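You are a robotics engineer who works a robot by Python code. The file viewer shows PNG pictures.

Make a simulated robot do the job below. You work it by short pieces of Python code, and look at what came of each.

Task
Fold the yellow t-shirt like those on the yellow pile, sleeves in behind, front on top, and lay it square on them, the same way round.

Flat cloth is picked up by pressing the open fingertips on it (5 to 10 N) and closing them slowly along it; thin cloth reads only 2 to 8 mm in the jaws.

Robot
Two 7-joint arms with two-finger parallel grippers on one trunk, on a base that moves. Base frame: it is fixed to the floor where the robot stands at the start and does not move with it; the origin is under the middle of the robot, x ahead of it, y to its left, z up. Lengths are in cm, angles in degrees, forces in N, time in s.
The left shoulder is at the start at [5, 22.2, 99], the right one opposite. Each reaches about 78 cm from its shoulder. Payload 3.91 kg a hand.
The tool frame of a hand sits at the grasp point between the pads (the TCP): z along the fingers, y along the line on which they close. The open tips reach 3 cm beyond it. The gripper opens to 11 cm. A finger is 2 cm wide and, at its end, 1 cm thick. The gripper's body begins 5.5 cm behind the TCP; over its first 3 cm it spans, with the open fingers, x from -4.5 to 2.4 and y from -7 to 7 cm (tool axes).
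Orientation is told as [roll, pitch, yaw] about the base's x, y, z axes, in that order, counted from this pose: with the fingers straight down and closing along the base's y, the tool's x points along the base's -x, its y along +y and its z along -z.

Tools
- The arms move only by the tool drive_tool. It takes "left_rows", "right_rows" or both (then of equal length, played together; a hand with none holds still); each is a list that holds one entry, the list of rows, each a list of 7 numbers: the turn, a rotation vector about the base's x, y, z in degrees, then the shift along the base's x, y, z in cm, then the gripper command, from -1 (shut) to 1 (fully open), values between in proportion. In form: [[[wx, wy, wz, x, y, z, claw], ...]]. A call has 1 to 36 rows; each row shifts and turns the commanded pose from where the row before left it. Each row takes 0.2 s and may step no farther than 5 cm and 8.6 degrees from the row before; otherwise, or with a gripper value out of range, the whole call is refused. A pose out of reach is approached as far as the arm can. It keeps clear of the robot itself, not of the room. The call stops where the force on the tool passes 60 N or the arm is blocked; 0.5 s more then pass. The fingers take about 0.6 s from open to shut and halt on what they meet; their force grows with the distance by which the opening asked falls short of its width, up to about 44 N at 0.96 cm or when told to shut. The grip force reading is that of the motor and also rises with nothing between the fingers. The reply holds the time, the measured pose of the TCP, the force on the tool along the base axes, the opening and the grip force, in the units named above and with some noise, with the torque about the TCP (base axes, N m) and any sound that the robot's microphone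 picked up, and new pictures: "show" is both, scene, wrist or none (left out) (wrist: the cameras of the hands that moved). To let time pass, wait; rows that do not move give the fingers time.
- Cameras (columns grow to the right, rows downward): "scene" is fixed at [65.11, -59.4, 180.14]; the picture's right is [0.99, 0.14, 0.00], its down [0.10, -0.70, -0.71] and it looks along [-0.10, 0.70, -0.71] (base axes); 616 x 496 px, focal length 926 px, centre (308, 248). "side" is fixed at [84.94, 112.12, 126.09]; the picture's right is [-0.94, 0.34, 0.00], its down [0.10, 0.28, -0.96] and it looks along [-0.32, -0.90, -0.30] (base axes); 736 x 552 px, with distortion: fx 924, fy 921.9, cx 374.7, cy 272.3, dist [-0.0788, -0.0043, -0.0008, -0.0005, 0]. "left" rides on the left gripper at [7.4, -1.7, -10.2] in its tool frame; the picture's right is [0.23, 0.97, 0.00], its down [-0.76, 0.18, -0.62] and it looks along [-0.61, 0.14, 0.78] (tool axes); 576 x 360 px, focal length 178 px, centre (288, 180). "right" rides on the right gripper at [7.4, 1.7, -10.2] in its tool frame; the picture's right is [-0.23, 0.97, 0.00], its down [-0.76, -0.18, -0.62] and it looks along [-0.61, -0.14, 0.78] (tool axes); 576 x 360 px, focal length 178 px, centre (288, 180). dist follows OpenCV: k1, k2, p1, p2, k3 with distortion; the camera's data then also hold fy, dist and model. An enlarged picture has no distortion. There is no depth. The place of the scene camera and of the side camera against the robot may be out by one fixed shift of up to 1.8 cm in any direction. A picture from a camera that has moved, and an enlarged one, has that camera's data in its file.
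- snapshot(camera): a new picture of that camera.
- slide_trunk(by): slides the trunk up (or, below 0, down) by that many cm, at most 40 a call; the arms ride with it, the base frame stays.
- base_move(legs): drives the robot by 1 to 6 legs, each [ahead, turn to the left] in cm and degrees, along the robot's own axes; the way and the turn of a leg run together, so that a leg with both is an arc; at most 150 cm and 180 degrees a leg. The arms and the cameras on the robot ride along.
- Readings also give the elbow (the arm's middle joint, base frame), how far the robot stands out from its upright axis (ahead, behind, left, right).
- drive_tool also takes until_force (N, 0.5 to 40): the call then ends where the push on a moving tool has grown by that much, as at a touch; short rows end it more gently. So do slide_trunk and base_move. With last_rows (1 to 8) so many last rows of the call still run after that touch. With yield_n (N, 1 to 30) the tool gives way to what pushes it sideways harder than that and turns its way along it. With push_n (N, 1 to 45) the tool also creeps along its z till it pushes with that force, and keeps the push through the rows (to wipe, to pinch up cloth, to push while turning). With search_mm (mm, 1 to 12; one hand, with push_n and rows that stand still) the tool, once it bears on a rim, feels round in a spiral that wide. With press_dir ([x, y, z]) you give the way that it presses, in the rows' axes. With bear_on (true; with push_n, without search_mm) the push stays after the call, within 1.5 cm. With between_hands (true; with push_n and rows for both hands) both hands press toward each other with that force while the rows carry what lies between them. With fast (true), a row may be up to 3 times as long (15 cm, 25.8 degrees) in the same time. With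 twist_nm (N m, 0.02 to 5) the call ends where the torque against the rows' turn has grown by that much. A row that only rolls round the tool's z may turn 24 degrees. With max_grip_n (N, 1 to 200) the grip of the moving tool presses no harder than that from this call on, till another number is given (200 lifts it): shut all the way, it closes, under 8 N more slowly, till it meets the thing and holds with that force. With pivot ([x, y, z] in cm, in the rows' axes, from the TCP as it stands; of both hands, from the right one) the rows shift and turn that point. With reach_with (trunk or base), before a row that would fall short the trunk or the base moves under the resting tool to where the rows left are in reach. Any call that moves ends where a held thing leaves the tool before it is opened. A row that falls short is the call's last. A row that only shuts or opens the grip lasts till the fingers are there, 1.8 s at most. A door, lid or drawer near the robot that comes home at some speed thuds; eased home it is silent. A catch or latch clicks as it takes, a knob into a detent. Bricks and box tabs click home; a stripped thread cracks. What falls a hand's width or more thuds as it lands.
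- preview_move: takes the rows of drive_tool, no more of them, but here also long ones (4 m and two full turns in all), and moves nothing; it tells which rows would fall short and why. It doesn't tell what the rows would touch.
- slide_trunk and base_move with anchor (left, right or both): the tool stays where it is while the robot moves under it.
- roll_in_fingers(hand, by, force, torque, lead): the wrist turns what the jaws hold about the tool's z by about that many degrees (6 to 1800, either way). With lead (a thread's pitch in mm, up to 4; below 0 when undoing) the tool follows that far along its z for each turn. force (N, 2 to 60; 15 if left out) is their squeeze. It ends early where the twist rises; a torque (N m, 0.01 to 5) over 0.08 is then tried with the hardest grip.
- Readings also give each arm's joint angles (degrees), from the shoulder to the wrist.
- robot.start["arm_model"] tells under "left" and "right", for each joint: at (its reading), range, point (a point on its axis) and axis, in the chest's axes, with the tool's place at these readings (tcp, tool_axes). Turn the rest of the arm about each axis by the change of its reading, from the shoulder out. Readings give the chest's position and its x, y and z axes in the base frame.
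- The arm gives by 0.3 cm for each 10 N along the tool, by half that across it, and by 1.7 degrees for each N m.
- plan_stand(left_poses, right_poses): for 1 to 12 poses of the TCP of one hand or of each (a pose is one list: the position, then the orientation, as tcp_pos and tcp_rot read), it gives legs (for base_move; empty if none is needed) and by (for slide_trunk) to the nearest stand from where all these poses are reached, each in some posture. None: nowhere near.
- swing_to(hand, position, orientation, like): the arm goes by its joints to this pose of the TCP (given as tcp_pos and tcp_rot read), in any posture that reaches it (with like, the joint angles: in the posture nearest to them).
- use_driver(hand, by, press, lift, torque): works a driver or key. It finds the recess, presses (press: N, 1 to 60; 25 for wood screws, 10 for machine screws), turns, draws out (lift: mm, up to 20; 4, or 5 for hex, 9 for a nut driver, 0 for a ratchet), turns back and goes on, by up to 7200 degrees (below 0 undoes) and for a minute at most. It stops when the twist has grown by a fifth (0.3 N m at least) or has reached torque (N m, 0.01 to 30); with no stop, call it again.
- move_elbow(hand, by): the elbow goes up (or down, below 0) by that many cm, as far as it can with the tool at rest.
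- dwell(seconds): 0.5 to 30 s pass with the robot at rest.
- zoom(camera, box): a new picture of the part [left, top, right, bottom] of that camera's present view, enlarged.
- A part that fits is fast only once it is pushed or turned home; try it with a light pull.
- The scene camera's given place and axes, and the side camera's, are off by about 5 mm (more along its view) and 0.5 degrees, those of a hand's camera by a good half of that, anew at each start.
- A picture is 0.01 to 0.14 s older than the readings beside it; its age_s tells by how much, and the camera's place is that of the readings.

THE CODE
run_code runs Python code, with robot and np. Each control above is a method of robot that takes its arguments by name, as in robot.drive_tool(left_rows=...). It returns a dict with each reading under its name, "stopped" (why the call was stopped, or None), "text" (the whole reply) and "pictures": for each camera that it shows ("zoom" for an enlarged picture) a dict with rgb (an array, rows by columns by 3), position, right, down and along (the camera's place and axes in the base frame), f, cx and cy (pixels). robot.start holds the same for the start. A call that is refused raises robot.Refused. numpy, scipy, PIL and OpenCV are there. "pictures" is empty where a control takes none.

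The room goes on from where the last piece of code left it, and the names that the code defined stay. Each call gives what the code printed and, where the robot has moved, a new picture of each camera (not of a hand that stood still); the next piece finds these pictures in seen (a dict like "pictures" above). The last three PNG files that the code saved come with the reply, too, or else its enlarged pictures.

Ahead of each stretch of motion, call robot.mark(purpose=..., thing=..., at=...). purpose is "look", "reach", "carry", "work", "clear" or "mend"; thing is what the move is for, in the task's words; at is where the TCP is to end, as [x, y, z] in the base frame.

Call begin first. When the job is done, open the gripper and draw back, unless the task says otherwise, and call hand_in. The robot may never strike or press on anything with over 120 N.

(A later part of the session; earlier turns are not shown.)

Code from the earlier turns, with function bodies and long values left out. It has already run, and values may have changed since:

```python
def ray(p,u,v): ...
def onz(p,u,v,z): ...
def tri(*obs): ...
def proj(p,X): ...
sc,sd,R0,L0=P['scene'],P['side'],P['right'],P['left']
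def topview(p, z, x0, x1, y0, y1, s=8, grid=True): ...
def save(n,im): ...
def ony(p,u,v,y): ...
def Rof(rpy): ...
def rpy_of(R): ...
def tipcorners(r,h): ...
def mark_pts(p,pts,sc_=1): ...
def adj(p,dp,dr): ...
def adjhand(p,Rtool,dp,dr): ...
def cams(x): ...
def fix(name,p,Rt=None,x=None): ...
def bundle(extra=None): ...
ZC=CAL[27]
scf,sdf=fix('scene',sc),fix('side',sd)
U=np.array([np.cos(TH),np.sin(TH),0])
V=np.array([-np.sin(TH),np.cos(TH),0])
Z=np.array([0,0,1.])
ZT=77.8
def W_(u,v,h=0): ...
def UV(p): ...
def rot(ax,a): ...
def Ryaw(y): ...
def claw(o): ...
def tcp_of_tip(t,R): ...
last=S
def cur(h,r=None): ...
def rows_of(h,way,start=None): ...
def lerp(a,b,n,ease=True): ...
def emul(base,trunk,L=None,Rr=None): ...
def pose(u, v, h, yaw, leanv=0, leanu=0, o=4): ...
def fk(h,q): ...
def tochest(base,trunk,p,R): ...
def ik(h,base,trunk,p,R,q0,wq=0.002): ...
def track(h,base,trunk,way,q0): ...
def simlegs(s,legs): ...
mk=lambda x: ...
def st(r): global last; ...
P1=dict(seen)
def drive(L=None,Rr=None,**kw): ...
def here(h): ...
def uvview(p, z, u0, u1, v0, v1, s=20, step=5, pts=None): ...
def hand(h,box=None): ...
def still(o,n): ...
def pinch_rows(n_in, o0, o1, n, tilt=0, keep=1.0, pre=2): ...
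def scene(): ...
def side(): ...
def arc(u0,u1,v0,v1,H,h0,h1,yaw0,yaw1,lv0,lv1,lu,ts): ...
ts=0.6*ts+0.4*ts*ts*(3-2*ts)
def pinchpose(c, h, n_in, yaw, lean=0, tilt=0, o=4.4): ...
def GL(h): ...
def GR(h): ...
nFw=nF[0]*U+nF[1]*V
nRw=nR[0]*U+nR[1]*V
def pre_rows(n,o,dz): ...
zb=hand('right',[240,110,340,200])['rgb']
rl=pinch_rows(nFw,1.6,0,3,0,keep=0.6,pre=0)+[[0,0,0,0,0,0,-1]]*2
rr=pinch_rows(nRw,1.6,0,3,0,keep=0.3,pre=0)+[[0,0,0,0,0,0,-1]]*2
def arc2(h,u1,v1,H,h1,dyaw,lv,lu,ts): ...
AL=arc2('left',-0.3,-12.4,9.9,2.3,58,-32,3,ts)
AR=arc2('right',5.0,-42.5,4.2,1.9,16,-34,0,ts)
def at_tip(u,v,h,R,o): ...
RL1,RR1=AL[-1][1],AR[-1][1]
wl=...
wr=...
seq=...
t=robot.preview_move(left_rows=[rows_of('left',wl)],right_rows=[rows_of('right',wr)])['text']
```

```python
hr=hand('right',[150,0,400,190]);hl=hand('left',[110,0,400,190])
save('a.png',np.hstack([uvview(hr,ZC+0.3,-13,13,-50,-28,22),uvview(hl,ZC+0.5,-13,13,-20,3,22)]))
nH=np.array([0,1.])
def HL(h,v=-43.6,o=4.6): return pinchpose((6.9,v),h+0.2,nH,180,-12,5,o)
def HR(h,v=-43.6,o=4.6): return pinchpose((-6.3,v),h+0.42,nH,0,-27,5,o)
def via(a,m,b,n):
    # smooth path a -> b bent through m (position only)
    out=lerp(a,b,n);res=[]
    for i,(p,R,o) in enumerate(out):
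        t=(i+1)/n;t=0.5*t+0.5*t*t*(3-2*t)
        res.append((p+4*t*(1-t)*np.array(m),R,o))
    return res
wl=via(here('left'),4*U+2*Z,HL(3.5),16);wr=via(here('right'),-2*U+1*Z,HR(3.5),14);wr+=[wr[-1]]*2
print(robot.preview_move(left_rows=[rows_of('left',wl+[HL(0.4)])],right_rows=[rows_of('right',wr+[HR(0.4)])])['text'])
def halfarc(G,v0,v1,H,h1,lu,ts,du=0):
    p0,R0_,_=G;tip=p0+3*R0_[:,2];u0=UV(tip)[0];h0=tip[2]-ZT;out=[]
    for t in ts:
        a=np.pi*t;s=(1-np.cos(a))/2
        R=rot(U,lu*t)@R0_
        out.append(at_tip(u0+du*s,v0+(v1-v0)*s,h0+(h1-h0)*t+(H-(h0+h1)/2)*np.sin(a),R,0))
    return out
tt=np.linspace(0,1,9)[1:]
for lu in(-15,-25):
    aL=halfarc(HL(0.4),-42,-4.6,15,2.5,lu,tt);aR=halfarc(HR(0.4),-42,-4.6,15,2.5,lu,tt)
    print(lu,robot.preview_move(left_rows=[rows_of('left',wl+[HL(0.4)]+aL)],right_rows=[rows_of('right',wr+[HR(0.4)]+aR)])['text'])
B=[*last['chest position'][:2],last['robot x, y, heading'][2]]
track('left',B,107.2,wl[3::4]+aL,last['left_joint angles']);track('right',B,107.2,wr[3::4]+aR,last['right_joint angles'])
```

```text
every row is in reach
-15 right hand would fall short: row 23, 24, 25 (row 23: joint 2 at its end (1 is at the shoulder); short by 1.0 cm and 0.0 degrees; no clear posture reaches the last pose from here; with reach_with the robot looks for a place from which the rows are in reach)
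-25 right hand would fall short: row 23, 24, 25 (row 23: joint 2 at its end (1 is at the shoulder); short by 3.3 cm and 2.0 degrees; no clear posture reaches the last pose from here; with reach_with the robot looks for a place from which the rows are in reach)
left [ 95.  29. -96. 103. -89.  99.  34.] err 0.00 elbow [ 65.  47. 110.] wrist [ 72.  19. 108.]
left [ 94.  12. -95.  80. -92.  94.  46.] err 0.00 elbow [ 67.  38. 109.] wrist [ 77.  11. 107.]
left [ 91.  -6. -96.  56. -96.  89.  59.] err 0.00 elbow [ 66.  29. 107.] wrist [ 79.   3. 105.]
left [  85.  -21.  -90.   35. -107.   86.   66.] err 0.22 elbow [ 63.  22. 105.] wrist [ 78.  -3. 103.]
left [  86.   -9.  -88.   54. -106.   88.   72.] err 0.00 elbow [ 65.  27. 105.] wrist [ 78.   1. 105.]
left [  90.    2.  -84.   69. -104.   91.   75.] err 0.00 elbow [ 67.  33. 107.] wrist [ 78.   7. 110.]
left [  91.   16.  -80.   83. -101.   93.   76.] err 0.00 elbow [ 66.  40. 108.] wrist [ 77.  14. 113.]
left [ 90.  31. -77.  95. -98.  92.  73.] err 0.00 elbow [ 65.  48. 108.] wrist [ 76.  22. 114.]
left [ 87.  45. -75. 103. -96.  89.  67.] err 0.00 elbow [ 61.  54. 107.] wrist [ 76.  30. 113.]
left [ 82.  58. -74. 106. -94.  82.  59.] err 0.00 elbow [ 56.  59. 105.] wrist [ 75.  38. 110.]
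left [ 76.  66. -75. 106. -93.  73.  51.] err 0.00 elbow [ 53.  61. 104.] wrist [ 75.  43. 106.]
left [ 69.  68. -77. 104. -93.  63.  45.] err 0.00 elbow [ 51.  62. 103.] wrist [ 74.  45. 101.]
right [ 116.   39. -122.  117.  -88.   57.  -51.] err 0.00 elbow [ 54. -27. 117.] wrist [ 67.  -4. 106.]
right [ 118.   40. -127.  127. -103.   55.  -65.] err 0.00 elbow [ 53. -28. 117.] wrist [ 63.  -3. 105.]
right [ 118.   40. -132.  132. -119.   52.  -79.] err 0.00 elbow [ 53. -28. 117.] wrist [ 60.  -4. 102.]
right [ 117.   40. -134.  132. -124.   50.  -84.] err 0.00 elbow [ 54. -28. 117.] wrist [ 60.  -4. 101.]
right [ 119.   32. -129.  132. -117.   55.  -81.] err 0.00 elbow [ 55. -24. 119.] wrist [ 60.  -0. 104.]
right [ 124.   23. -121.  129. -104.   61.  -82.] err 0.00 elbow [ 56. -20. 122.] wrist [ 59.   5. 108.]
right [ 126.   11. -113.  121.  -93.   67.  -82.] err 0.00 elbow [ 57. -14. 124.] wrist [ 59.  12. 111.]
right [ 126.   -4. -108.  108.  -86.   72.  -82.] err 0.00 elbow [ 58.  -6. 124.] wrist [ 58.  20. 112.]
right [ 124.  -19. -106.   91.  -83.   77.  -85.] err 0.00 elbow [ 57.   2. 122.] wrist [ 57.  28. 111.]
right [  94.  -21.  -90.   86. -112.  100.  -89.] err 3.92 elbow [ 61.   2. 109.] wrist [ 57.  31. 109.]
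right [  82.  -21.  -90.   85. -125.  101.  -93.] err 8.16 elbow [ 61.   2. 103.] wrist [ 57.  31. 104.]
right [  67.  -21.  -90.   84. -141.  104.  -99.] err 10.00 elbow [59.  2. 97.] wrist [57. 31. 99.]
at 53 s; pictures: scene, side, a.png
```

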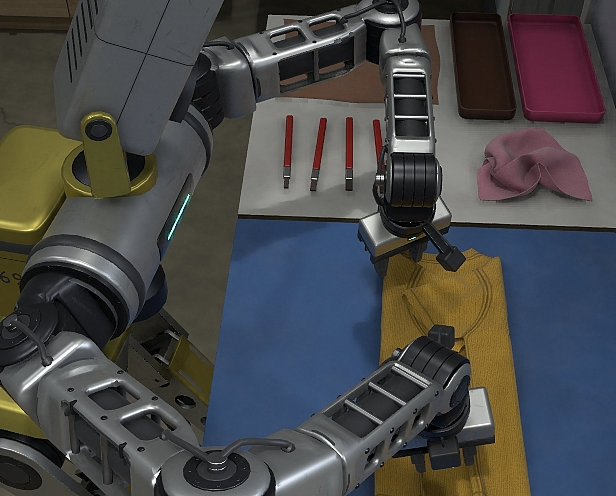

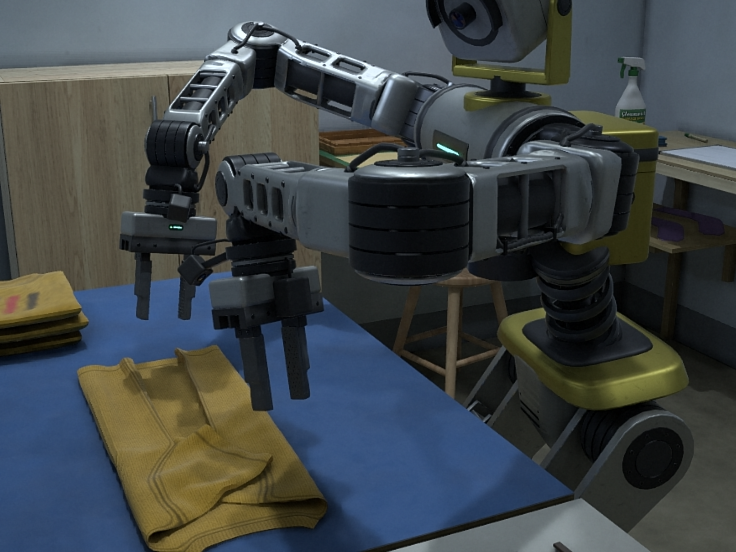

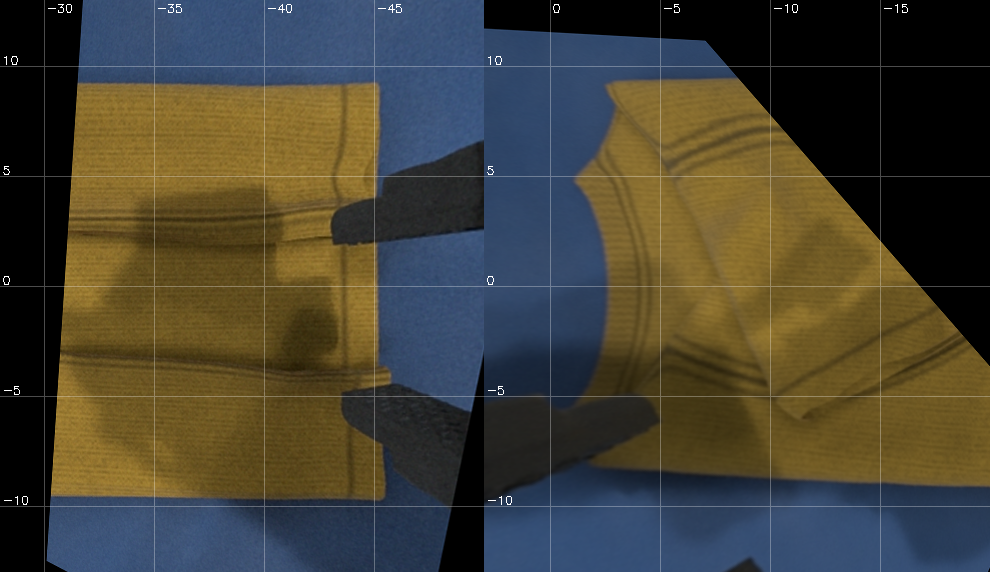

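```python
def worst(h,base,tz,way,q0):
    es=[];q=np.array(q0,float)
    for p,R,o in way:
        q,e,pts=ik(h,base,tz,p,R,q);es.append((round(e,1),int(q[1]),int(q[3]),int(q[5])))
    return es,q
aL=halfarc(HL(0.4),-42,-4.6,15,2.5,-25,tt);aR=halfarc(HR(0.4),-42,-4.6,15,2.5,-25,tt)
for H2 in [(26.3,14,15),(26,14,20),(25,14,25)]:
    print(H2,worst('left',H2,107.2,aL[3:],[90,31,-77,95,-98,92,73])[0]);print('   ',worst('right',H2,107.2,aR[3:],[126,-4,-108,108,-86,72,-82])[0])
def edge_d(x,y): return (44.6-0.0865*y-x)*0.996
def PL(v,h,lu,lean=-22): return pinchpose((15.9+6.7,v),h,nH,180,lean,lu,0)
def PR(v,h,lu,lean=-32): return pinchpose((15.9-6.4,v),h,nH,0,lean,lu,0)
lay=[(-54,27,0),(-58,24,5),(-66,18,12),(-73,8,20),(-78,11,10)]
for y,hd in [(-20,-25),(-25,-15),(-30,-15),(-30,-8),(-35,-5),(-40,0)]:
    th=np.radians(abs(hd-4.9));x=44.6-0.0865*y-(10.3*np.cos(th)+20*np.sin(th)+1.5)
    for tz in (107.2,113):
        print((round(x,1),y,hd),tz,worst('left',(x,y,hd),tz,[PL(*a) for a in lay],[90,31,-77,95,-98,92,73])[0],'\n      ',worst('right',(x,y,hd),tz,[PR(*a) for a in lay],[126,-4,-108,108,-86,72,-82])[0])
# room: cabinet and stool
print('cabinet',onz(R0,168,172,0),onz(R0,75,65,0),onz(P1['right'],162,160,0),'stool',[onz(sdf,u,v,0) for u,v in[(448,400),(523,402),(395,355)]])
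```

```text
(26.3, 14, 15) [(np.float64(0.0), -3, 56, 87), (np.float64(0.0), 9, 66, 85), (np.float64(0.0), 20, 71, 82), (np.float64(0.0), 26, 72, 77), (np.float64(0.0), 28, 69, 71)]
    [(np.float64(0.0), 14, 116, 73), (np.float64(0.0), 0, 100, 77), (np.float64(0.0), -14, 84, 80), (np.float64(0.0), -20, 68, 94), (np.float64(1.4), -20, 63, 107)]
(26, 14, 20) [(np.float64(0.0), -13, 44, 86), (np.float64(0.0), 0, 57, 85), (np.float64(0.0), 10, 62, 82), (np.float64(0.0), 16, 63, 77), (np.float64(0.0), 18, 60, 72)]
    [(np.float64(0.0), 19, 120, 74), (np.float64(0.0), 4, 105, 77), (np.float64(0.0), -9, 88, 80), (np.float64(0.0), -19, 73, 82), (np.float64(0.0), -20, 62, 93)]
(25, 14, 25) [(np.float64(1.3), -20, 35, 79), (np.float64(0.0), -10, 41, 79), (np.float64(0.0), 0, 48, 75), (np.float64(0.0), 5, 48, 72), (np.float64(0.0), 7, 45, 67)]
    [(np.float64(0.0), 24, 123, 75), (np.float64(0.0), 9, 108, 78), (np.float64(0.0), -3, 92, 80), (np.float64(0.0), -13, 78, 81), (np.float64(0.0), -19, 68, 81)]
(np.float64(25.9), -20, -25) 107.2 [(np.float64(0.0), 38, 48, 95), (np.float64(0.0), 31, 44, 93), (np.float64(0.1), 4, 8, 86), (np.float64(4.1), -3, 7, 79), (np.float64(4.9), -4, 7, 75)] 
       [(np.float64(9.3), -20, 55, 64), (np.float64(5.8), -20, 50, 63), (np.float64(0.6), -20, 37, 60), (np.float64(0.0), -9, 41, 50), (np.float64(0.0), -7, 42, 55)]
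(np.float64(25.9), -20, -25) 113 [(np.float64(0.0), 42, 56, 90), (np.float64(0.0), 34, 51, 89), (np.float64(0.0), 11, 22, 83), (np.float64(4.5), -3, 7, 74), (np.float64(5.0), -4, 7, 71)] 
       [(np.float64(8.8), -20, 57, 63), (np.float64(5.4), -20, 52, 61), (np.float64(0.3), -20, 38, 57), (np.float64(0.0), -12, 36, 46), (np.float64(0.0), -8, 40, 51)]
(np.float64(28.8), -25, -15) 107.2 [(np.float64(0.0), 31, 47, 93), (np.float64(0.0), 24, 45, 92), (np.float64(0.0), 4, 24, 88), (np.float64(3.2), -11, 7, 78), (np.float64(4.0), -12, 7, 76)] 
       [(np.float64(6.5), -20, 53, 71), (np.float64(2.6), -20, 48, 70), (np.float64(0.0), -8, 59, 62), (np.float64(0.0), 6, 69, 48), (np.float64(0.0), 9, 70, 55)]
(np.float64(28.8), -25, -15) 113 [(np.float64(0.0), 36, 56, 88), (np.float64(0.0), 28, 52, 88), (np.float64(0.0), 7, 30, 84), (np.float64(3.6), -10, 7, 74), (np.float64(4.1), -12, 7, 71)] 
       [(np.float64(6.0), -20, 55, 70), (np.float64(2.1), -20, 51, 68), (np.float64(0.0), -7, 61, 60), (np.float64(0.0), 5, 66, 45), (np.float64(0.0), 8, 69, 53)]
(np.float64(29.2), -30, -15) 107.2 [(np.float64(0.0), 38, 51, 94), (np.float64(0.0), 33, 51, 93), (np.float64(0.0), 18, 42, 90), (np.float64(0.9), -7, 7, 79), (np.float64(1.6), -8, 7, 77)] 
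       [(np.float64(9.9), -20, 57, 68), (np.float64(5.8), -20, 54, 67), (np.float64(0.0), -17, 51, 63), (np.float64(0.0), 0, 66, 48), (np.float64(0.0), 2, 68, 56)]
(np.float64(29.2), -30, -15) 113 [(np.float64(0.0), 42, 59, 89), (np.float64(0.0), 36, 58, 88), (np.float64(0.0), 20, 46, 86), (np.float64(1.3), -7, 7, 74), (np.float64(1.7), -8, 7, 72)] 
       [(np.float64(9.5), -20, 60, 67), (np.float64(5.5), -20, 56, 66), (np.float64(0.0), -16, 53, 60), (np.float64(0.0), -1, 63, 46), (np.float64(0.0), 1, 66, 54)]
(np.float64(31.2), -30, -8) 107.2 [(np.float64(0.0), 29, 48, 93), (np.float64(0.0), 23, 48, 92), (np.float64(0.0), 7, 36, 89), (np.float64(1.8), -14, 7, 79), (np.float64(2.4), -16, 7, 77)] 
       [(np.float64(6.0), -20, 53, 75), (np.float64(1.7), -20, 49, 74), (np.float64(0.0), -3, 69, 66), (np.float64(0.0), 12, 82, 50), (np.float64(0.0), 15, 84, 59)]
(np.float64(31.2), -30, -8) 113 [(np.float64(0.0), 33, 56, 88), (np.float64(0.0), 26, 55, 87), (np.float64(0.0), 9, 40, 84), (np.float64(2.2), -14, 7, 74), (np.float64(2.6), -16, 7, 71)] 
       [(np.float64(5.4), -20, 56, 74), (np.float64(1.2), -20, 52, 72), (np.float64(0.0), -3, 71, 64), (np.float64(0.0), 11, 79, 48), (np.float64(0.0), 15, 83, 56)]
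(np.float64(32.5), -35, -5) 107.2 [(np.float64(0.0), 31, 49, 92), (np.float64(0.0), 27, 51, 91), (np.float64(0.0), 13, 46, 89), (np.float64(0.0), -11, 13, 80), (np.float64(0.6), -15, 7, 77)] 
       [(np.float64(8.0), -20, 55, 74), (np.float64(3.5), -20, 52, 74), (np.float64(0.0), -8, 67, 67), (np.float64(0.0), 9, 83, 53), (np.float64(0.0), 12, 86, 61)]
(np.float64(32.5), -35, -5) 113 [(np.float64(0.0), 35, 57, 87), (np.float64(0.0), 30, 58, 87), (np.float64(0.0), 15, 49, 85), (np.float64(0.4), -13, 7, 74), (np.float64(0.7), -15, 7, 72)] 
       [(np.float64(7.5), -20, 58, 73), (np.float64(3.1), -20, 55, 73), (np.float64(0.0), -7, 69, 66), (np.float64(0.0), 8, 80, 51), (np.float64(0.0), 12, 85, 59)]
(np.float64(34.6), -40, 0) 107.2 [(np.float64(0.0), 30, 47, 92), (np.float64(0.0), 27, 52, 91), (np.float64(0.0), 16, 52, 89), (np.float64(0.0), -1, 36, 83), (np.float64(0.0), -5, 30, 81)] 
       [(np.float64(9.1), -20, 55, 75), (np.float64(4.5), -20, 54, 75), (np.float64(0.0), -9, 67, 70), (np.float64(0.0), 8, 87, 56), (np.float64(0.0), 11, 90, 65)]
(np.float64(34.6), -40, 0) 113 [(np.float64(0.0), 35, 56, 86), (np.float64(0.0), 30, 58, 86), (np.float64(0.0), 17, 55, 84), (np.float64(0.0), -3, 31, 78), (np.float64(0.0), -5, 29, 76)] 
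       [(np.float64(8.7), -20, 58, 75), (np.float64(4.1), -20, 56, 74), (np.float64(0.0), -9, 69, 69), (np.float64(0.0), 7, 84, 55), (np.float64(0.0), 11, 89, 64)]
cabinet [  94.58 -126.12    0.  ] [  15.58 -129.72    0.  ] [  94.05 -123.95    0.  ] stool [array([ -26.73, -129.99,    0.  ]), array([ -48.36, -120.46,    0.  ]), array([ -24.45, -170.41,    0.  ])]
at 53 s; pictures: none, as the robot has not moved
```

```python
def fmt(es): return ' '.join('%.1f/%d/%d'%(e[0],e[1],e[2]) for e in es)
lay=[(-54,26.5,25),(-58,24,25),(-66,18,22),(-73,8,18),(-77,11,8)]
for y,hd in [(-28,-8),(-32,-5),(-32,0),(-36,0),(-36,5),(-40,5)]:
    th=np.radians(abs(hd-4.9));x=44.6-0.0865*y-(10.3*np.cos(th)+20*np.sin(th)+2.0)
    for ll,lr in ((-28,-36),):
        print((round(float(x),1),y,hd),fmt(worst('left',(x,y,hd),111,[PL(*a,ll) for a in lay],[90,31,-77,95,-98,92,73])[0]),' | ',fmt(worst('right',(x,y,hd),111,[PR(*a,lr) for a in lay],[126,-4,-108,108,-86,72,-82])[0]))
for y,hd,x in [(-32,-3,32.5),(-35,0,33.8)]:
  for ll,lr in ((-28,-36),(-28,-30),(-22,-30)):
    pre=[(-62,24,0)]
    print(y,hd,ll,lr,end=' ');emul((x,y,hd),111,[pinchpose((0,-30),20,nH,150,-12,0,0)]*0+[PL(*a,ll) for a in lay],[PR(*a,lr) for a in lay])
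```

```text
(30.5, -28, -8) 0.0/21/55 0.0/15/50 0.0/1/34 1.4/-16/7 1.5/-17/7  |  0.0/-16/58 0.0/-8/68 0.0/2/80 0.0/9/83 0.0/10/86
(31.8, -32, -5) 0.0/24/58 0.0/19/55 0.0/6/45 0.0/-13/14 0.0/-15/11  |  0.0/-19/55 0.0/-11/67 0.0/0/81 0.0/7/86 0.0/8/88
(33.4, -32, 0) 0.0/18/57 0.0/12/53 0.0/0/42 0.4/-20/9 0.4/-20/10  |  0.0/-11/67 0.0/-4/78 0.0/7/91 0.0/14/96 0.0/15/98
(33.7, -36, 0) 0.0/24/61 0.0/19/59 0.0/8/51 0.0/-5/34 0.0/-6/33  |  0.0/-20/56 0.0/-11/69 0.0/0/85 0.0/7/91 0.0/8/94
(35.4, -36, 5) 0.0/18/59 0.0/13/57 0.0/1/49 0.0/-12/30 0.0/-13/29  |  0.0/-12/68 0.0/-5/79 0.0/6/94 0.0/13/100 0.0/14/103
(35.7, -40, 5) 0.0/24/62 0.0/19/61 0.0/9/56 0.0/-2/43 0.0/-2/43  |  0.0/-20/55 0.0/-12/69 0.0/0/87 0.0/6/95 0.0/8/98
-32 -3 -28 -36 every row is in reach
-32 -3 -28 -30 every row is in reach
-32 -3 -22 -30 left hand would fall short: row 4, 5 (row 4: the arm is stretched; short by 5.8 cm and 2.0 degrees; no clear posture reaches the last pose from here; it does with the base 10.0 cm ahead and 0.0 to the left; it does with the tool turned by [2.0, -30.0, -4.0] degrees about the base axes; with reach_with the robot looks for a place from which the rows are in reach)
-35 0 -28 -36 every row is in reach
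-35 0 -28 -30 every row is in reach
-35 0 -22 -30 left hand would fall short: row 4, 5 (row 4: the arm is stretched; short by 1.1 cm and 0.0 degrees; no clear posture reaches the last pose from here; it does with the base 10.0 cm ahead and 0.0 to the left; it does with the tool turned by [0.0, -30.0, -4.0] degrees about the base axes; with reach_with the robot looks for a place from which the rows are in reach)
at 53 s; pictures: scene, side
```

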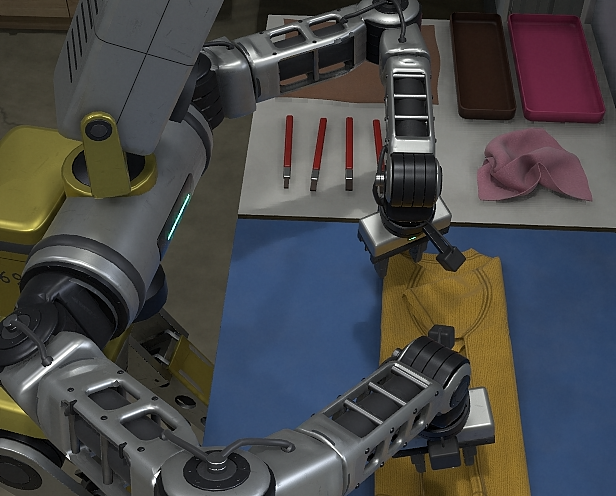

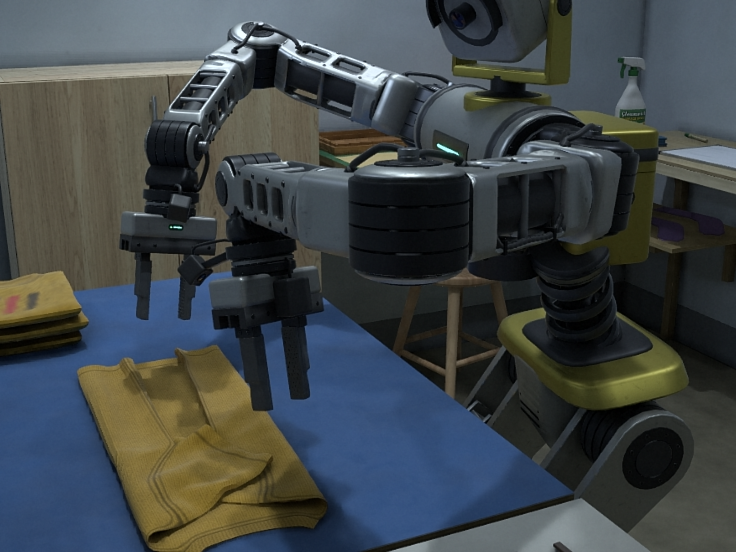

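```python
def HL(h,v=-43.8,o=4.6): return pinchpose((6.9,v),h+0.22,nH,180,-15,5,o)
def HR(h,v=-43.8,o=4.6): return pinchpose((-6.3,v),h+0.42,nH,0,-27,5,o)
wl=via(here('left'),4*U+2*Z,HL(3.2),16);wr=via(here('right'),-2*U+1*Z,HR(3.2),16)
wl+=[HL(2.2),HL(1.5),HL(1.1)];wr+=[HR(2.2),HR(1.5),HR(1.1)]
t=robot.preview_move(left_rows=[rows_of('left',wl+[HL(0.1)])],right_rows=[rows_of('right',wr+[HR(0.1)])])['text'];print(t)
if t.startswith('every'):
    robot.mark(purpose='reach',thing='hem of the yellow t-shirt',at=[float(x) for x in HL(0.3)[0]])
    drive(wl,wr)
    save('b.png',np.hstack([hand('left',[170,40,410,220])['rgb'],hand('right',[170,40,410,220])['rgb']]))
    save('c.png',robot.zoom(camera='side',box=[60,280,260,430])['pictures']['zoom']['rgb'])
```

```text
every row is in reach
t 57.1 stopped None base [30.03, 14.7, -4.6] chest [30.17, 14.55, 107.05]
left [82.17 -1.08 82.01] [-5.2, 14.7, -176.7] tip uv [  6.87 -43.79] z 79.12 F [-1.3, -1.5, 1.3] open 4.64 0.1 q [85.2, -21.3, -99.9, 36.7, -101.9, 80.7, 69.4] el [62.7, 21.4, 104.4]
right [68.52 -2.22 82.02] [5.6, -27.1, 2.3] tip uv [ -6.22 -43.81] z 79.36 F [-0.8, -0.1, -0.1] open 4.45 0.0 q [103.9, 44.9, -124.5, 130.5, -128.9, 56.6, -88.9] el [53.4, -29.6, 111.3]
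["left joints allow a turn about the tool's z of: [240.0, -100.0]", "right joints allow a turn about the tool's z of: [330.0, -100.0]", 'stops so far: 1']
at 57 s; pictures: scene, right, left, side, b.png, c.png
```

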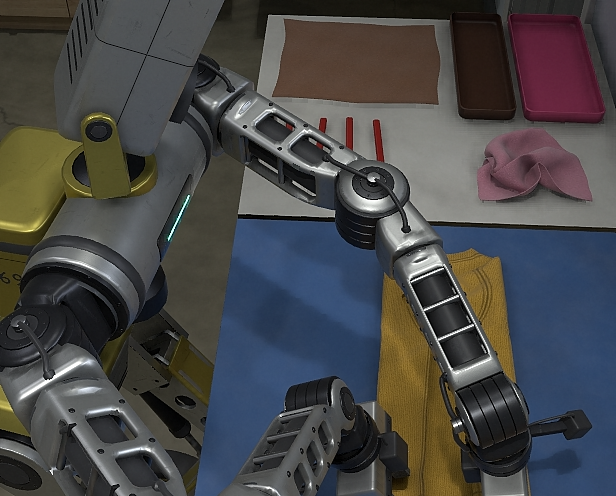

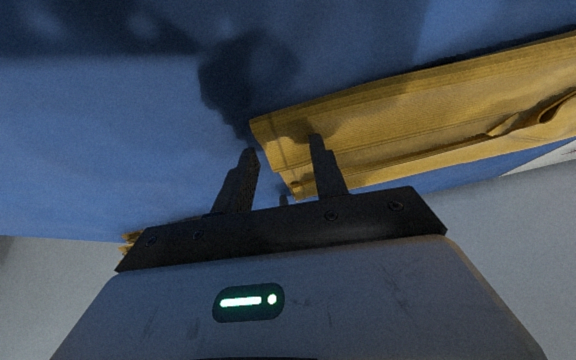

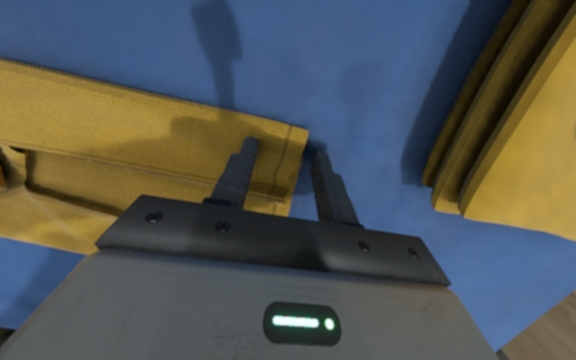

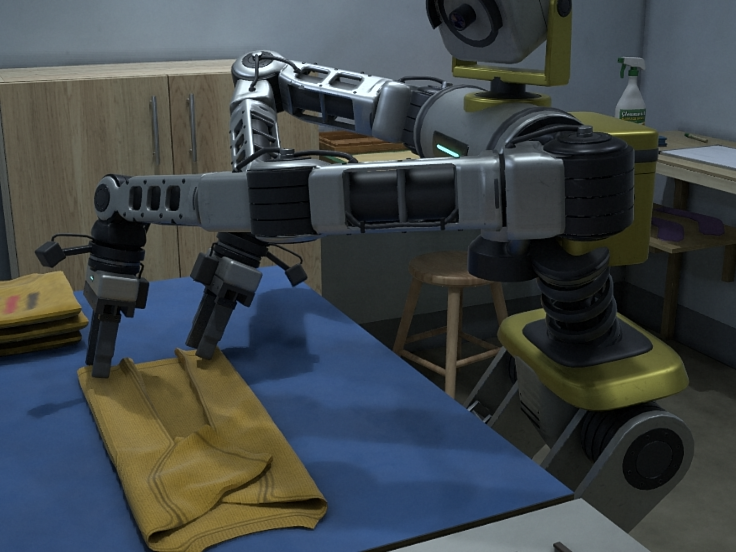

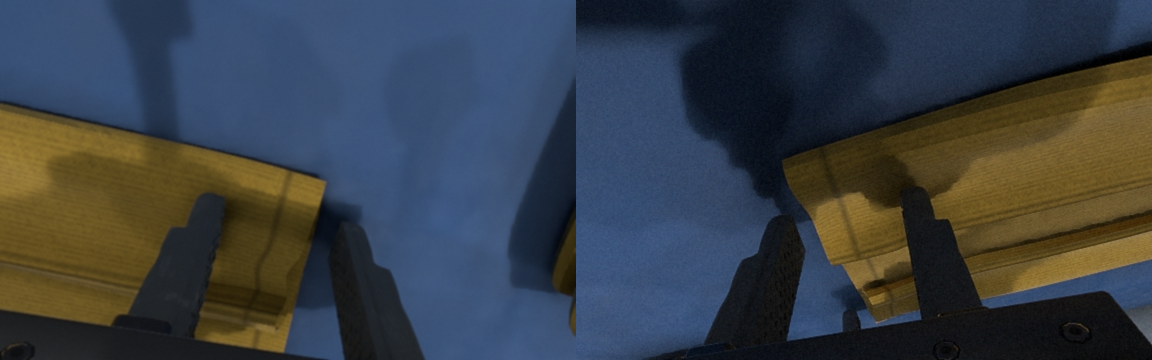

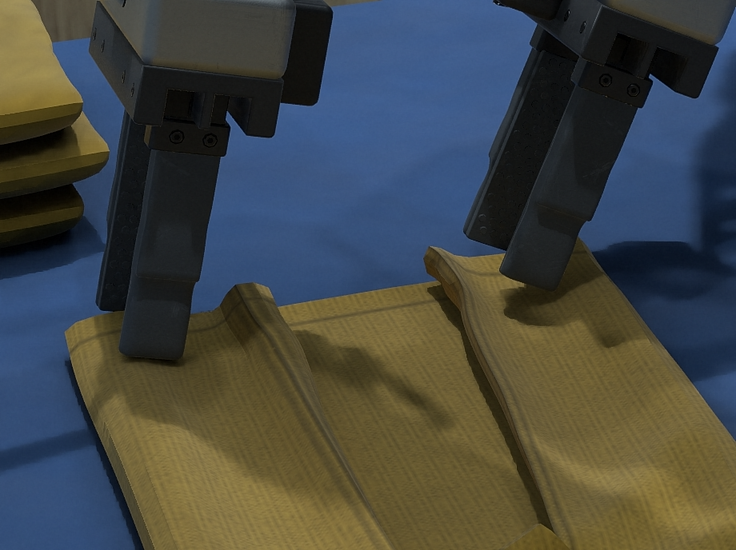

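```python
robot.mark(purpose='work',thing='pinch the hem of the yellow t-shirt',at=[82.0,1.0,81.3])
st(robot.drive_tool(left_rows=still(4.6,7),right_rows=still(4.6,7),push_n=7))
rl=pinch_rows(V,4.6,1.9,8,0,keep=1.0,pre=0)
st(robot.drive_tool(left_rows=[rl],right_rows=[rl],push_n=7))
save('b.png',np.hstack([hand('left',[200,70,380,200])['rgb'],hand('right',[200,70,380,200])['rgb']]))
save('c.png',robot.zoom(camera='side',box=[60,300,240,420])['pictures']['zoom']['rgb'])
```

```text
t 58.7 stopped None base [30.03, 14.7, -4.6] chest [30.08, 14.56, 107.06]
left [82.3  -1.03 81.43] [-5.1, 14.7, -176.7] tip uv [  7.   -43.76] z 78.54 F [-3.8, -1.2, 5.8] open 4.64 0.1 q [84.3, -21.8, -100.2, 35.2, -102.1, 80.0, 68.6] el [62.6, 21.2, 104.1]
right [68.89 -2.13 81.26] [5.4, -27.2, 2.4] tip uv [ -5.84 -43.76] z 78.60 F [-2.0, -2.0, 5.5] open 4.45 0.0 q [102.5, 44.0, -124.7, 129.0, -130.2, 56.1, -88.6] el [53.8, -29.3, 110.8]
["left joints allow a turn about the tool's z of: [240.0, -100.0]", "right joints allow a turn about the tool's z of: [330.0, -100.0]", 'stops so far: 1']
t 60.7 stopped None base [30.04, 14.7, -4.6] chest [30.09, 14.55, 107.05]
left [82.27  0.32 81.43] [-5.1, 15.1, -176.5] tip uv [  7.11 -42.41] z 78.55 F [-1.0, -3.0, 5.2] open 1.67 0.5 q [85.1, -17.4, -100.5, 42.6, -102.6, 80.2, 71.8] el [63.7, 23.2, 104.3]
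right [68.98 -0.78 81.25] [5.5, -27.3, 2.2] tip uv [ -5.63 -42.42] z 78.60 F [0.0, -4.4, 7.2] open 1.85 0.2 q [101.6, 41.3, -123.3, 128.5, -130.2, 57.5, -86.4] el [54.9, -28.3, 110.7]
["left joints allow a turn about the tool's z of: [240.0, -100.0]", "right joints allow a turn about the tool's z of: [320.0, -100.0]", 'stops so far: 1']
at 61 s; pictures: scene, right, left, side, b.png, c.png
```

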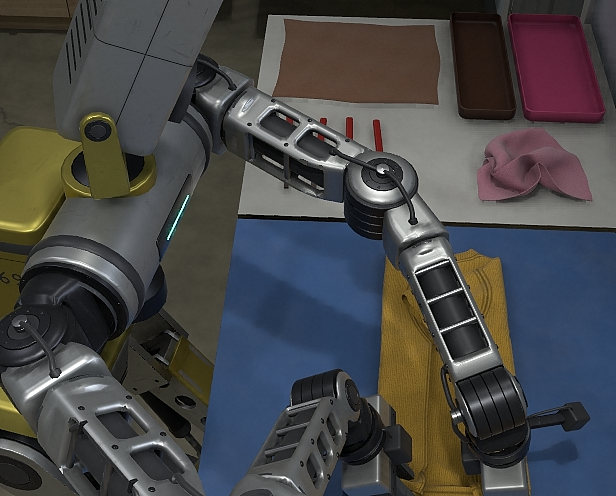

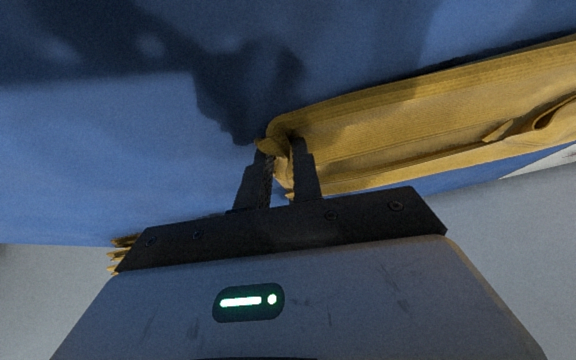

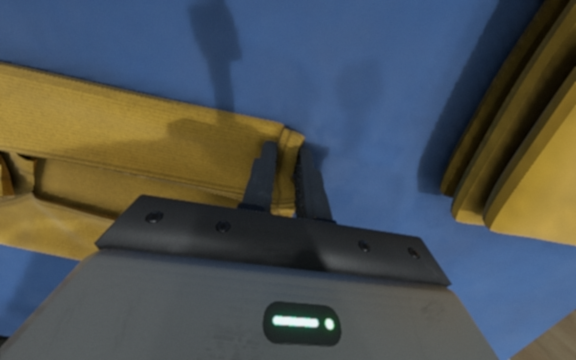

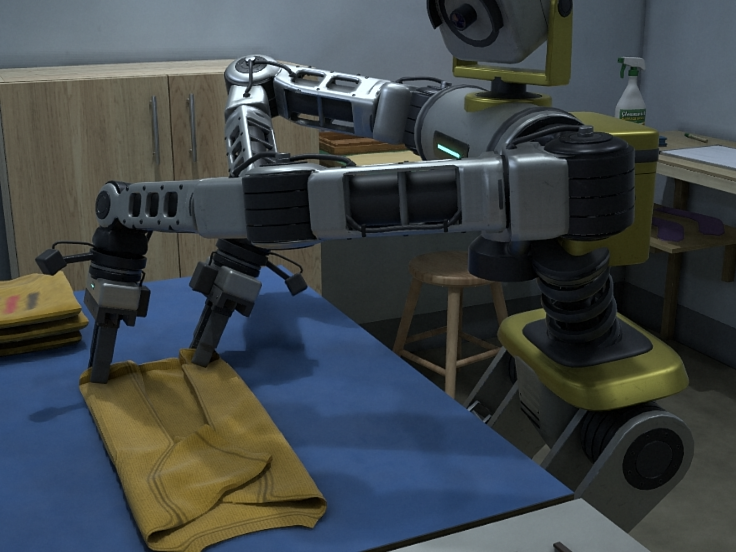

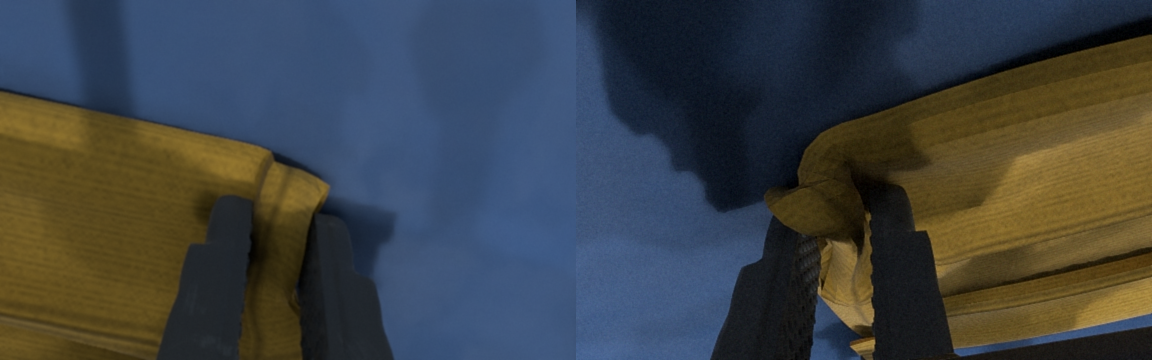

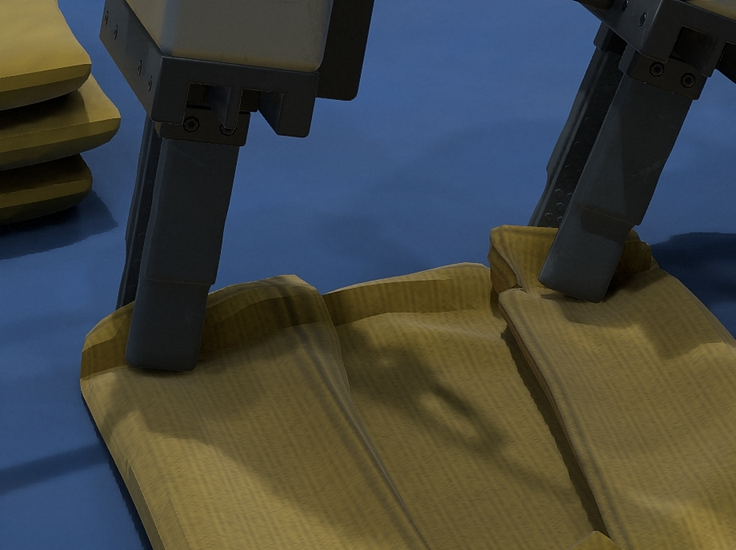

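```python
rl=pinch_rows(V,1.8,0,3,0,keep=0.5,pre=0)+[[0,0,0,0,0,0,-1]]*2
st(robot.drive_tool(left_rows=[rl],right_rows=[rl]))
save('b.png',np.hstack([hand('left',[200,70,380,200])['rgb'],hand('right',[200,70,380,200])['rgb']]))
GLh,GRh=here('left'),here('right')
ts=np.linspace(0,1,27)[1:];ts=0.6*ts+0.4*ts*ts*(3-2*ts)
def tipuv(G): return UV(G[0]+3*G[1][:,2])
aL=halfarc(GLh,tipuv(GLh)[1],-5.2,15.5,2.4,-22,ts);aR=halfarc(GRh,tipuv(GRh)[1],-5.2,15.5,2.6,-22,ts)
k=14
t=robot.preview_move(left_rows=[rows_of('left',aL[:k])],right_rows=[rows_of('right',aR[:k])])['text'];print(t,tipuv(aL[k-1]))
if t.startswith('every') and min(last['left_opening'],last['right_opening'])>0.3:
    robot.mark(purpose='work',thing='fold the yellow t-shirt in half, hem to collar',at=[float(x) for x in aL[-1][0]])
    drive(aL[:k],aR[:k])
    save('c.png',robot.zoom(camera='side',box=[30,250,400,552])['pictures']['zoom']['rgb'])
```

```text
t 62.0 stopped None base [30.03, 14.7, -4.6] chest [30.07, 14.54, 107.05]
left [82.27  0.78 81.47] [-4.9, 14.9, -176.5] tip uv [  7.14 -41.96] z 78.58 F [-1.2, -3.8, 6.6] open 0.56 38.5 q [85.3, -15.9, -100.4, 44.7, -102.5, 80.1, 72.5] el [64.0, 23.9, 104.4]
right [68.97 -0.29 81.3 ] [5.5, -27.8, 2.1] tip uv [ -5.58 -41.93] z 78.66 F [1.0, -3.9, 8.8] open 0.4 43.1 q [101.1, 40.3, -122.8, 128.6, -131.1, 58.3, -85.1] el [55.2, -27.9, 110.6]
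["left joints allow a turn about the tool's z of: [240.0, -100.0]", "right joints allow a turn about the tool's z of: [320.0, -110.0]", 'stops so far: 1']
every row is in reach [  7.14 -20.93]
t 65.3 stopped None base [30.03, 14.7, -4.6] chest [30.17, 14.5, 107.17]
left [80.46 22.32 95.8 ] [7.0, 14.6, -173.4] tip uv [  7.12 -20.93] z 92.92 F [-1.4, -1.7, 0.3] open 0.56 38.0 q [98.3, 36.1, -87.9, 99.5, -94.4, 85.2, 74.3] el [63.2, 50.1, 110.9]
right [67.07 21.23 95.48] [-8.0, -27.0, 8.4] tip uv [ -5.7  -20.88] z 92.83 F [-1.3, 0.4, -1.1] open 0.4 44.7 q [117.6, -6.4, -101.0, 102.3, -92.1, 81.2, -82.9] el [59.8, -5.0, 120.4]
["left joints allow a turn about the tool's z of: [240.0, -100.0]", "right joints allow a turn about the tool's z of: [250.0, -80.0]", 'stops so far: 1']
at 66 s; pictures: scene, right, left, side, b.png, c.png
```

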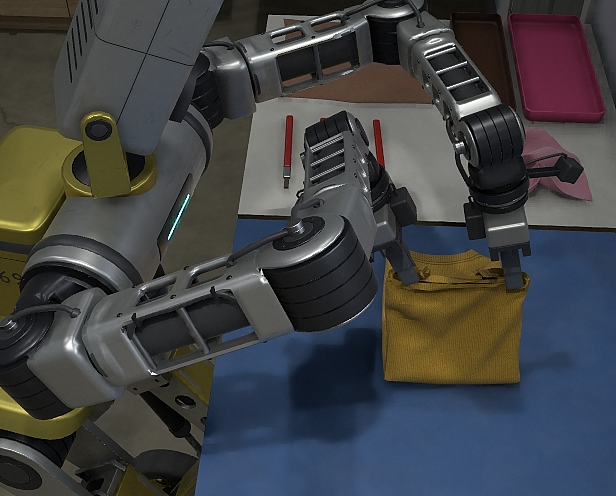

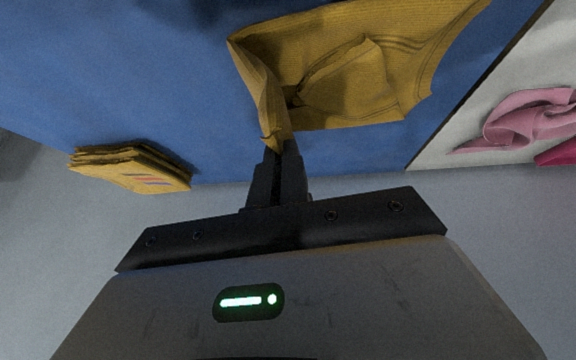

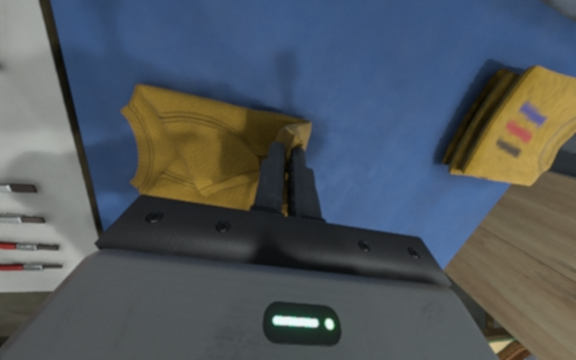

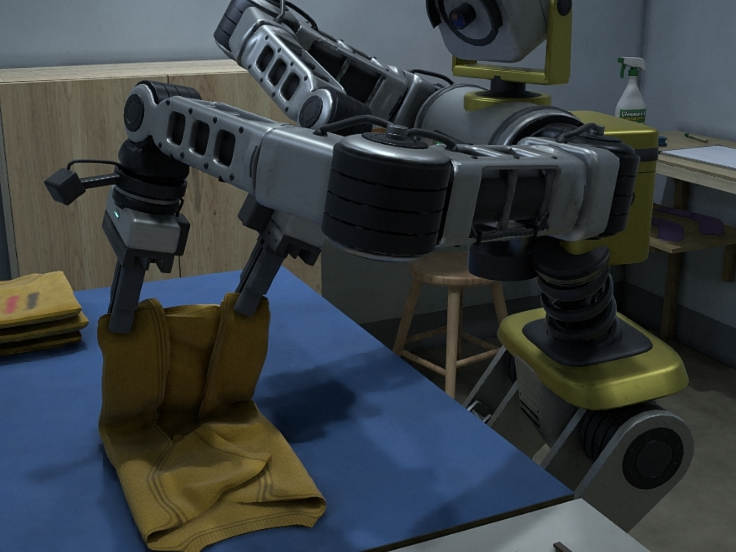

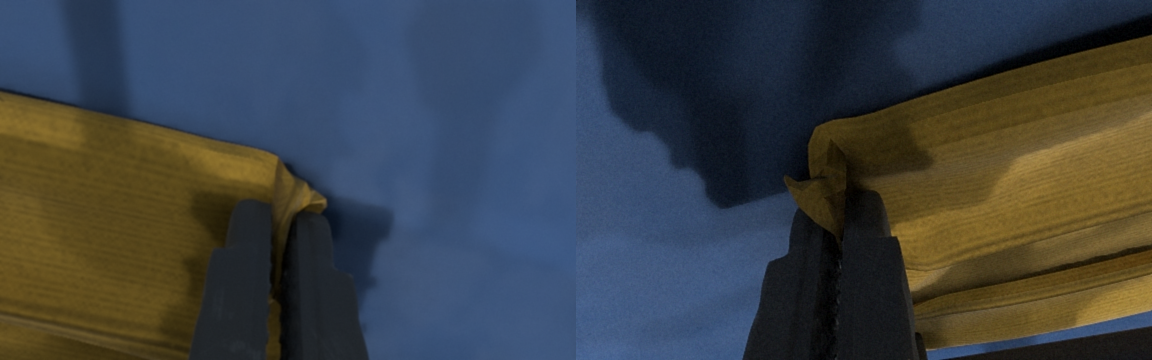

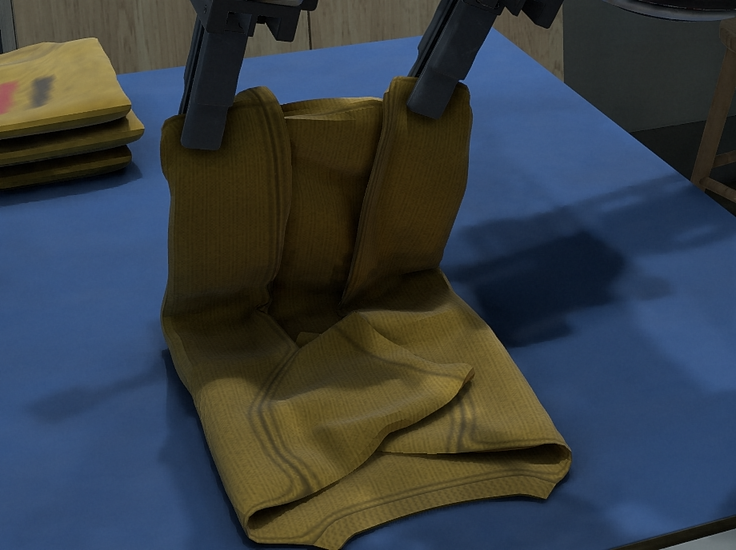

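```python
zP2=hand('left',[425,50,576,200]);zP3=hand('right',[60,125,200,210])
save('a.png',np.hstack([uvview(zP2,83.5,2,30,-81,-50,18),uvview(zP3,83.5,2,30,-81,-50,18)]))
st(robot.base_move(legs=[[-4.5,25]],anchor='both'))
print(robot.preview_move(left_rows=[rows_of('left',aL[k:])],right_rows=[rows_of('right',aR[k:])])['text'])
save('b.png',uvview(scene(),ZC+0.3,-20,20,-35,5,16))
```

```text
t 70.2 stopped None base [25.66, 13.84, 20.2] chest [25.67, 13.9, 107.13]
left [80.46 22.32 95.8 ] [7.2, 14.7, -172.9] tip uv [  7.13 -20.93] z 92.92 F [-2.5, -0.1, 0.0] open 0.56 37.7 q [96.6, -8.2, -85.8, 50.8, -92.4, 81.2, 45.4] el [52.0, 40.69, 110.6]
right [67.02 21.21 95.45] [-7.8, -27.1, 8.6] tip uv [ -5.75 -20.88] z 92.80 F [-0.4, -1.9, -1.7] open 0.4 43.4 q [120.1, 19.7, -110.0, 115.5, -92.5, 84.4, -74.0] el [64.5, -4.3, 120.9]
['stops so far: 1']
every row is in reach
at 70 s; pictures: scene, side, a.png, b.png
```

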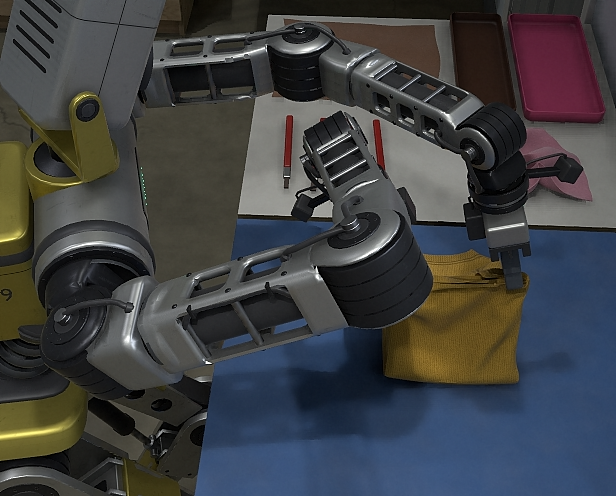

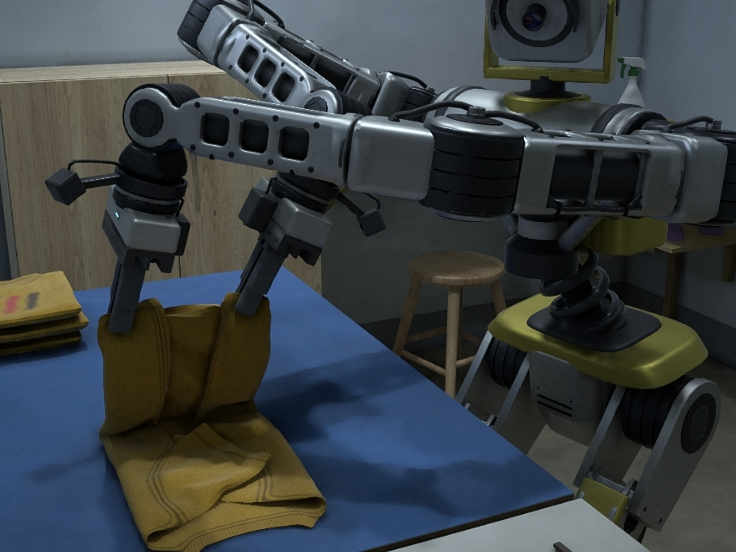

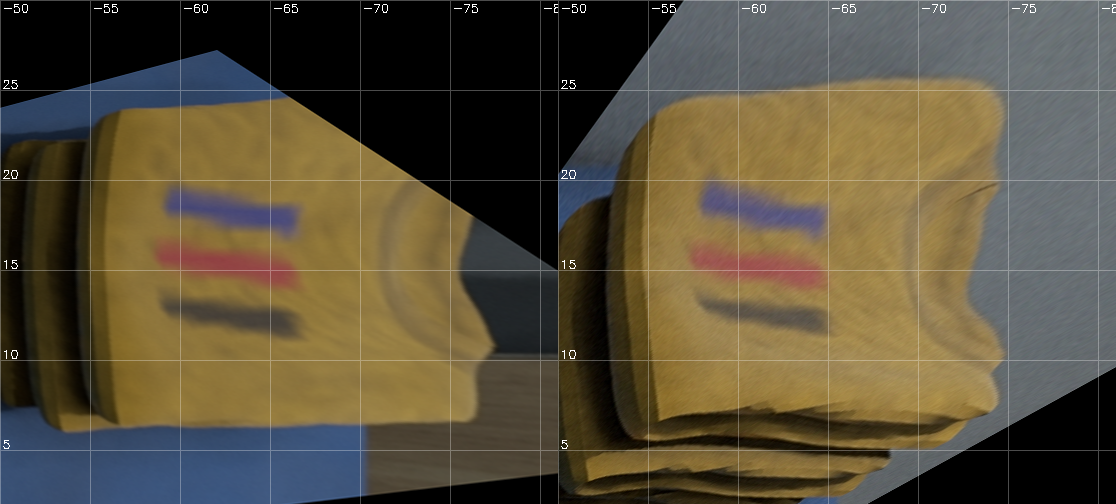

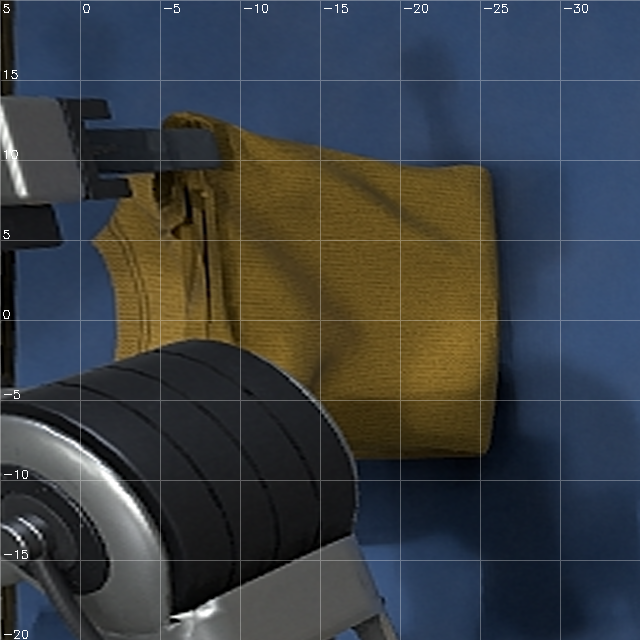

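```python
aL=halfarc(GLh,tipuv(GLh)[1],-5.6,15.5,2.4,-22,ts,du=0);aR=halfarc(GRh,tipuv(GRh)[1],-5.2,15.5,2.6,-22,ts,du=0)
def shiftu(a,du): return [(p+U*du*min(1,(i+1)/7),R,o) for i,(p,R,o) in enumerate(a)]
wl,wr=shiftu(aL[k:],0.45),shiftu(aR[k:],0.45)
drive(wl,wr)
save('a.png',uvview(scene(),ZC+1,-20,20,-35,5,16))
save('b.png',np.hstack([hand('left',[100,20,480,240])['rgb'],hand('right',[100,20,480,240])['rgb']]))
save('c.png',robot.zoom(camera='side',box=[90,370,350,552])['pictures']['zoom']['rgb'])
```

```text
t 73.2 stopped None base [25.66, 13.84, 20.2] chest [25.65, 13.91, 107.22]
left [79.57 38.14 83.  ] [17.8, 14.4, -170.7] tip uv [ 7.58 -5.6 ] z 80.23 F [-0.5, -1.4, 2.2] open 0.54 37.1 q [79.7, 17.3, -84.7, 61.4, -91.6, 65.9, 28.8] el [47.1, 52.9, 102.2]
right [66.19 37.37 82.9 ] [-19.3, -26.7, 13.6] tip uv [-5.19 -5.18] z 80.37 F [0.2, -0.6, -0.7] open 0.38 44.4 q [96.5, -18.7, -115.9, 66.7, -98.3, 87.6, -82.5] el [60.0, 14.9, 109.5]
["left joints allow a turn about the tool's z of: [200.0, -140.0]", "right joints allow a turn about the tool's z of: [260.0, -90.0]", 'stops so far: 1']
at 73 s; pictures: scene, right, left, side, a.png, b.png, c.png
```

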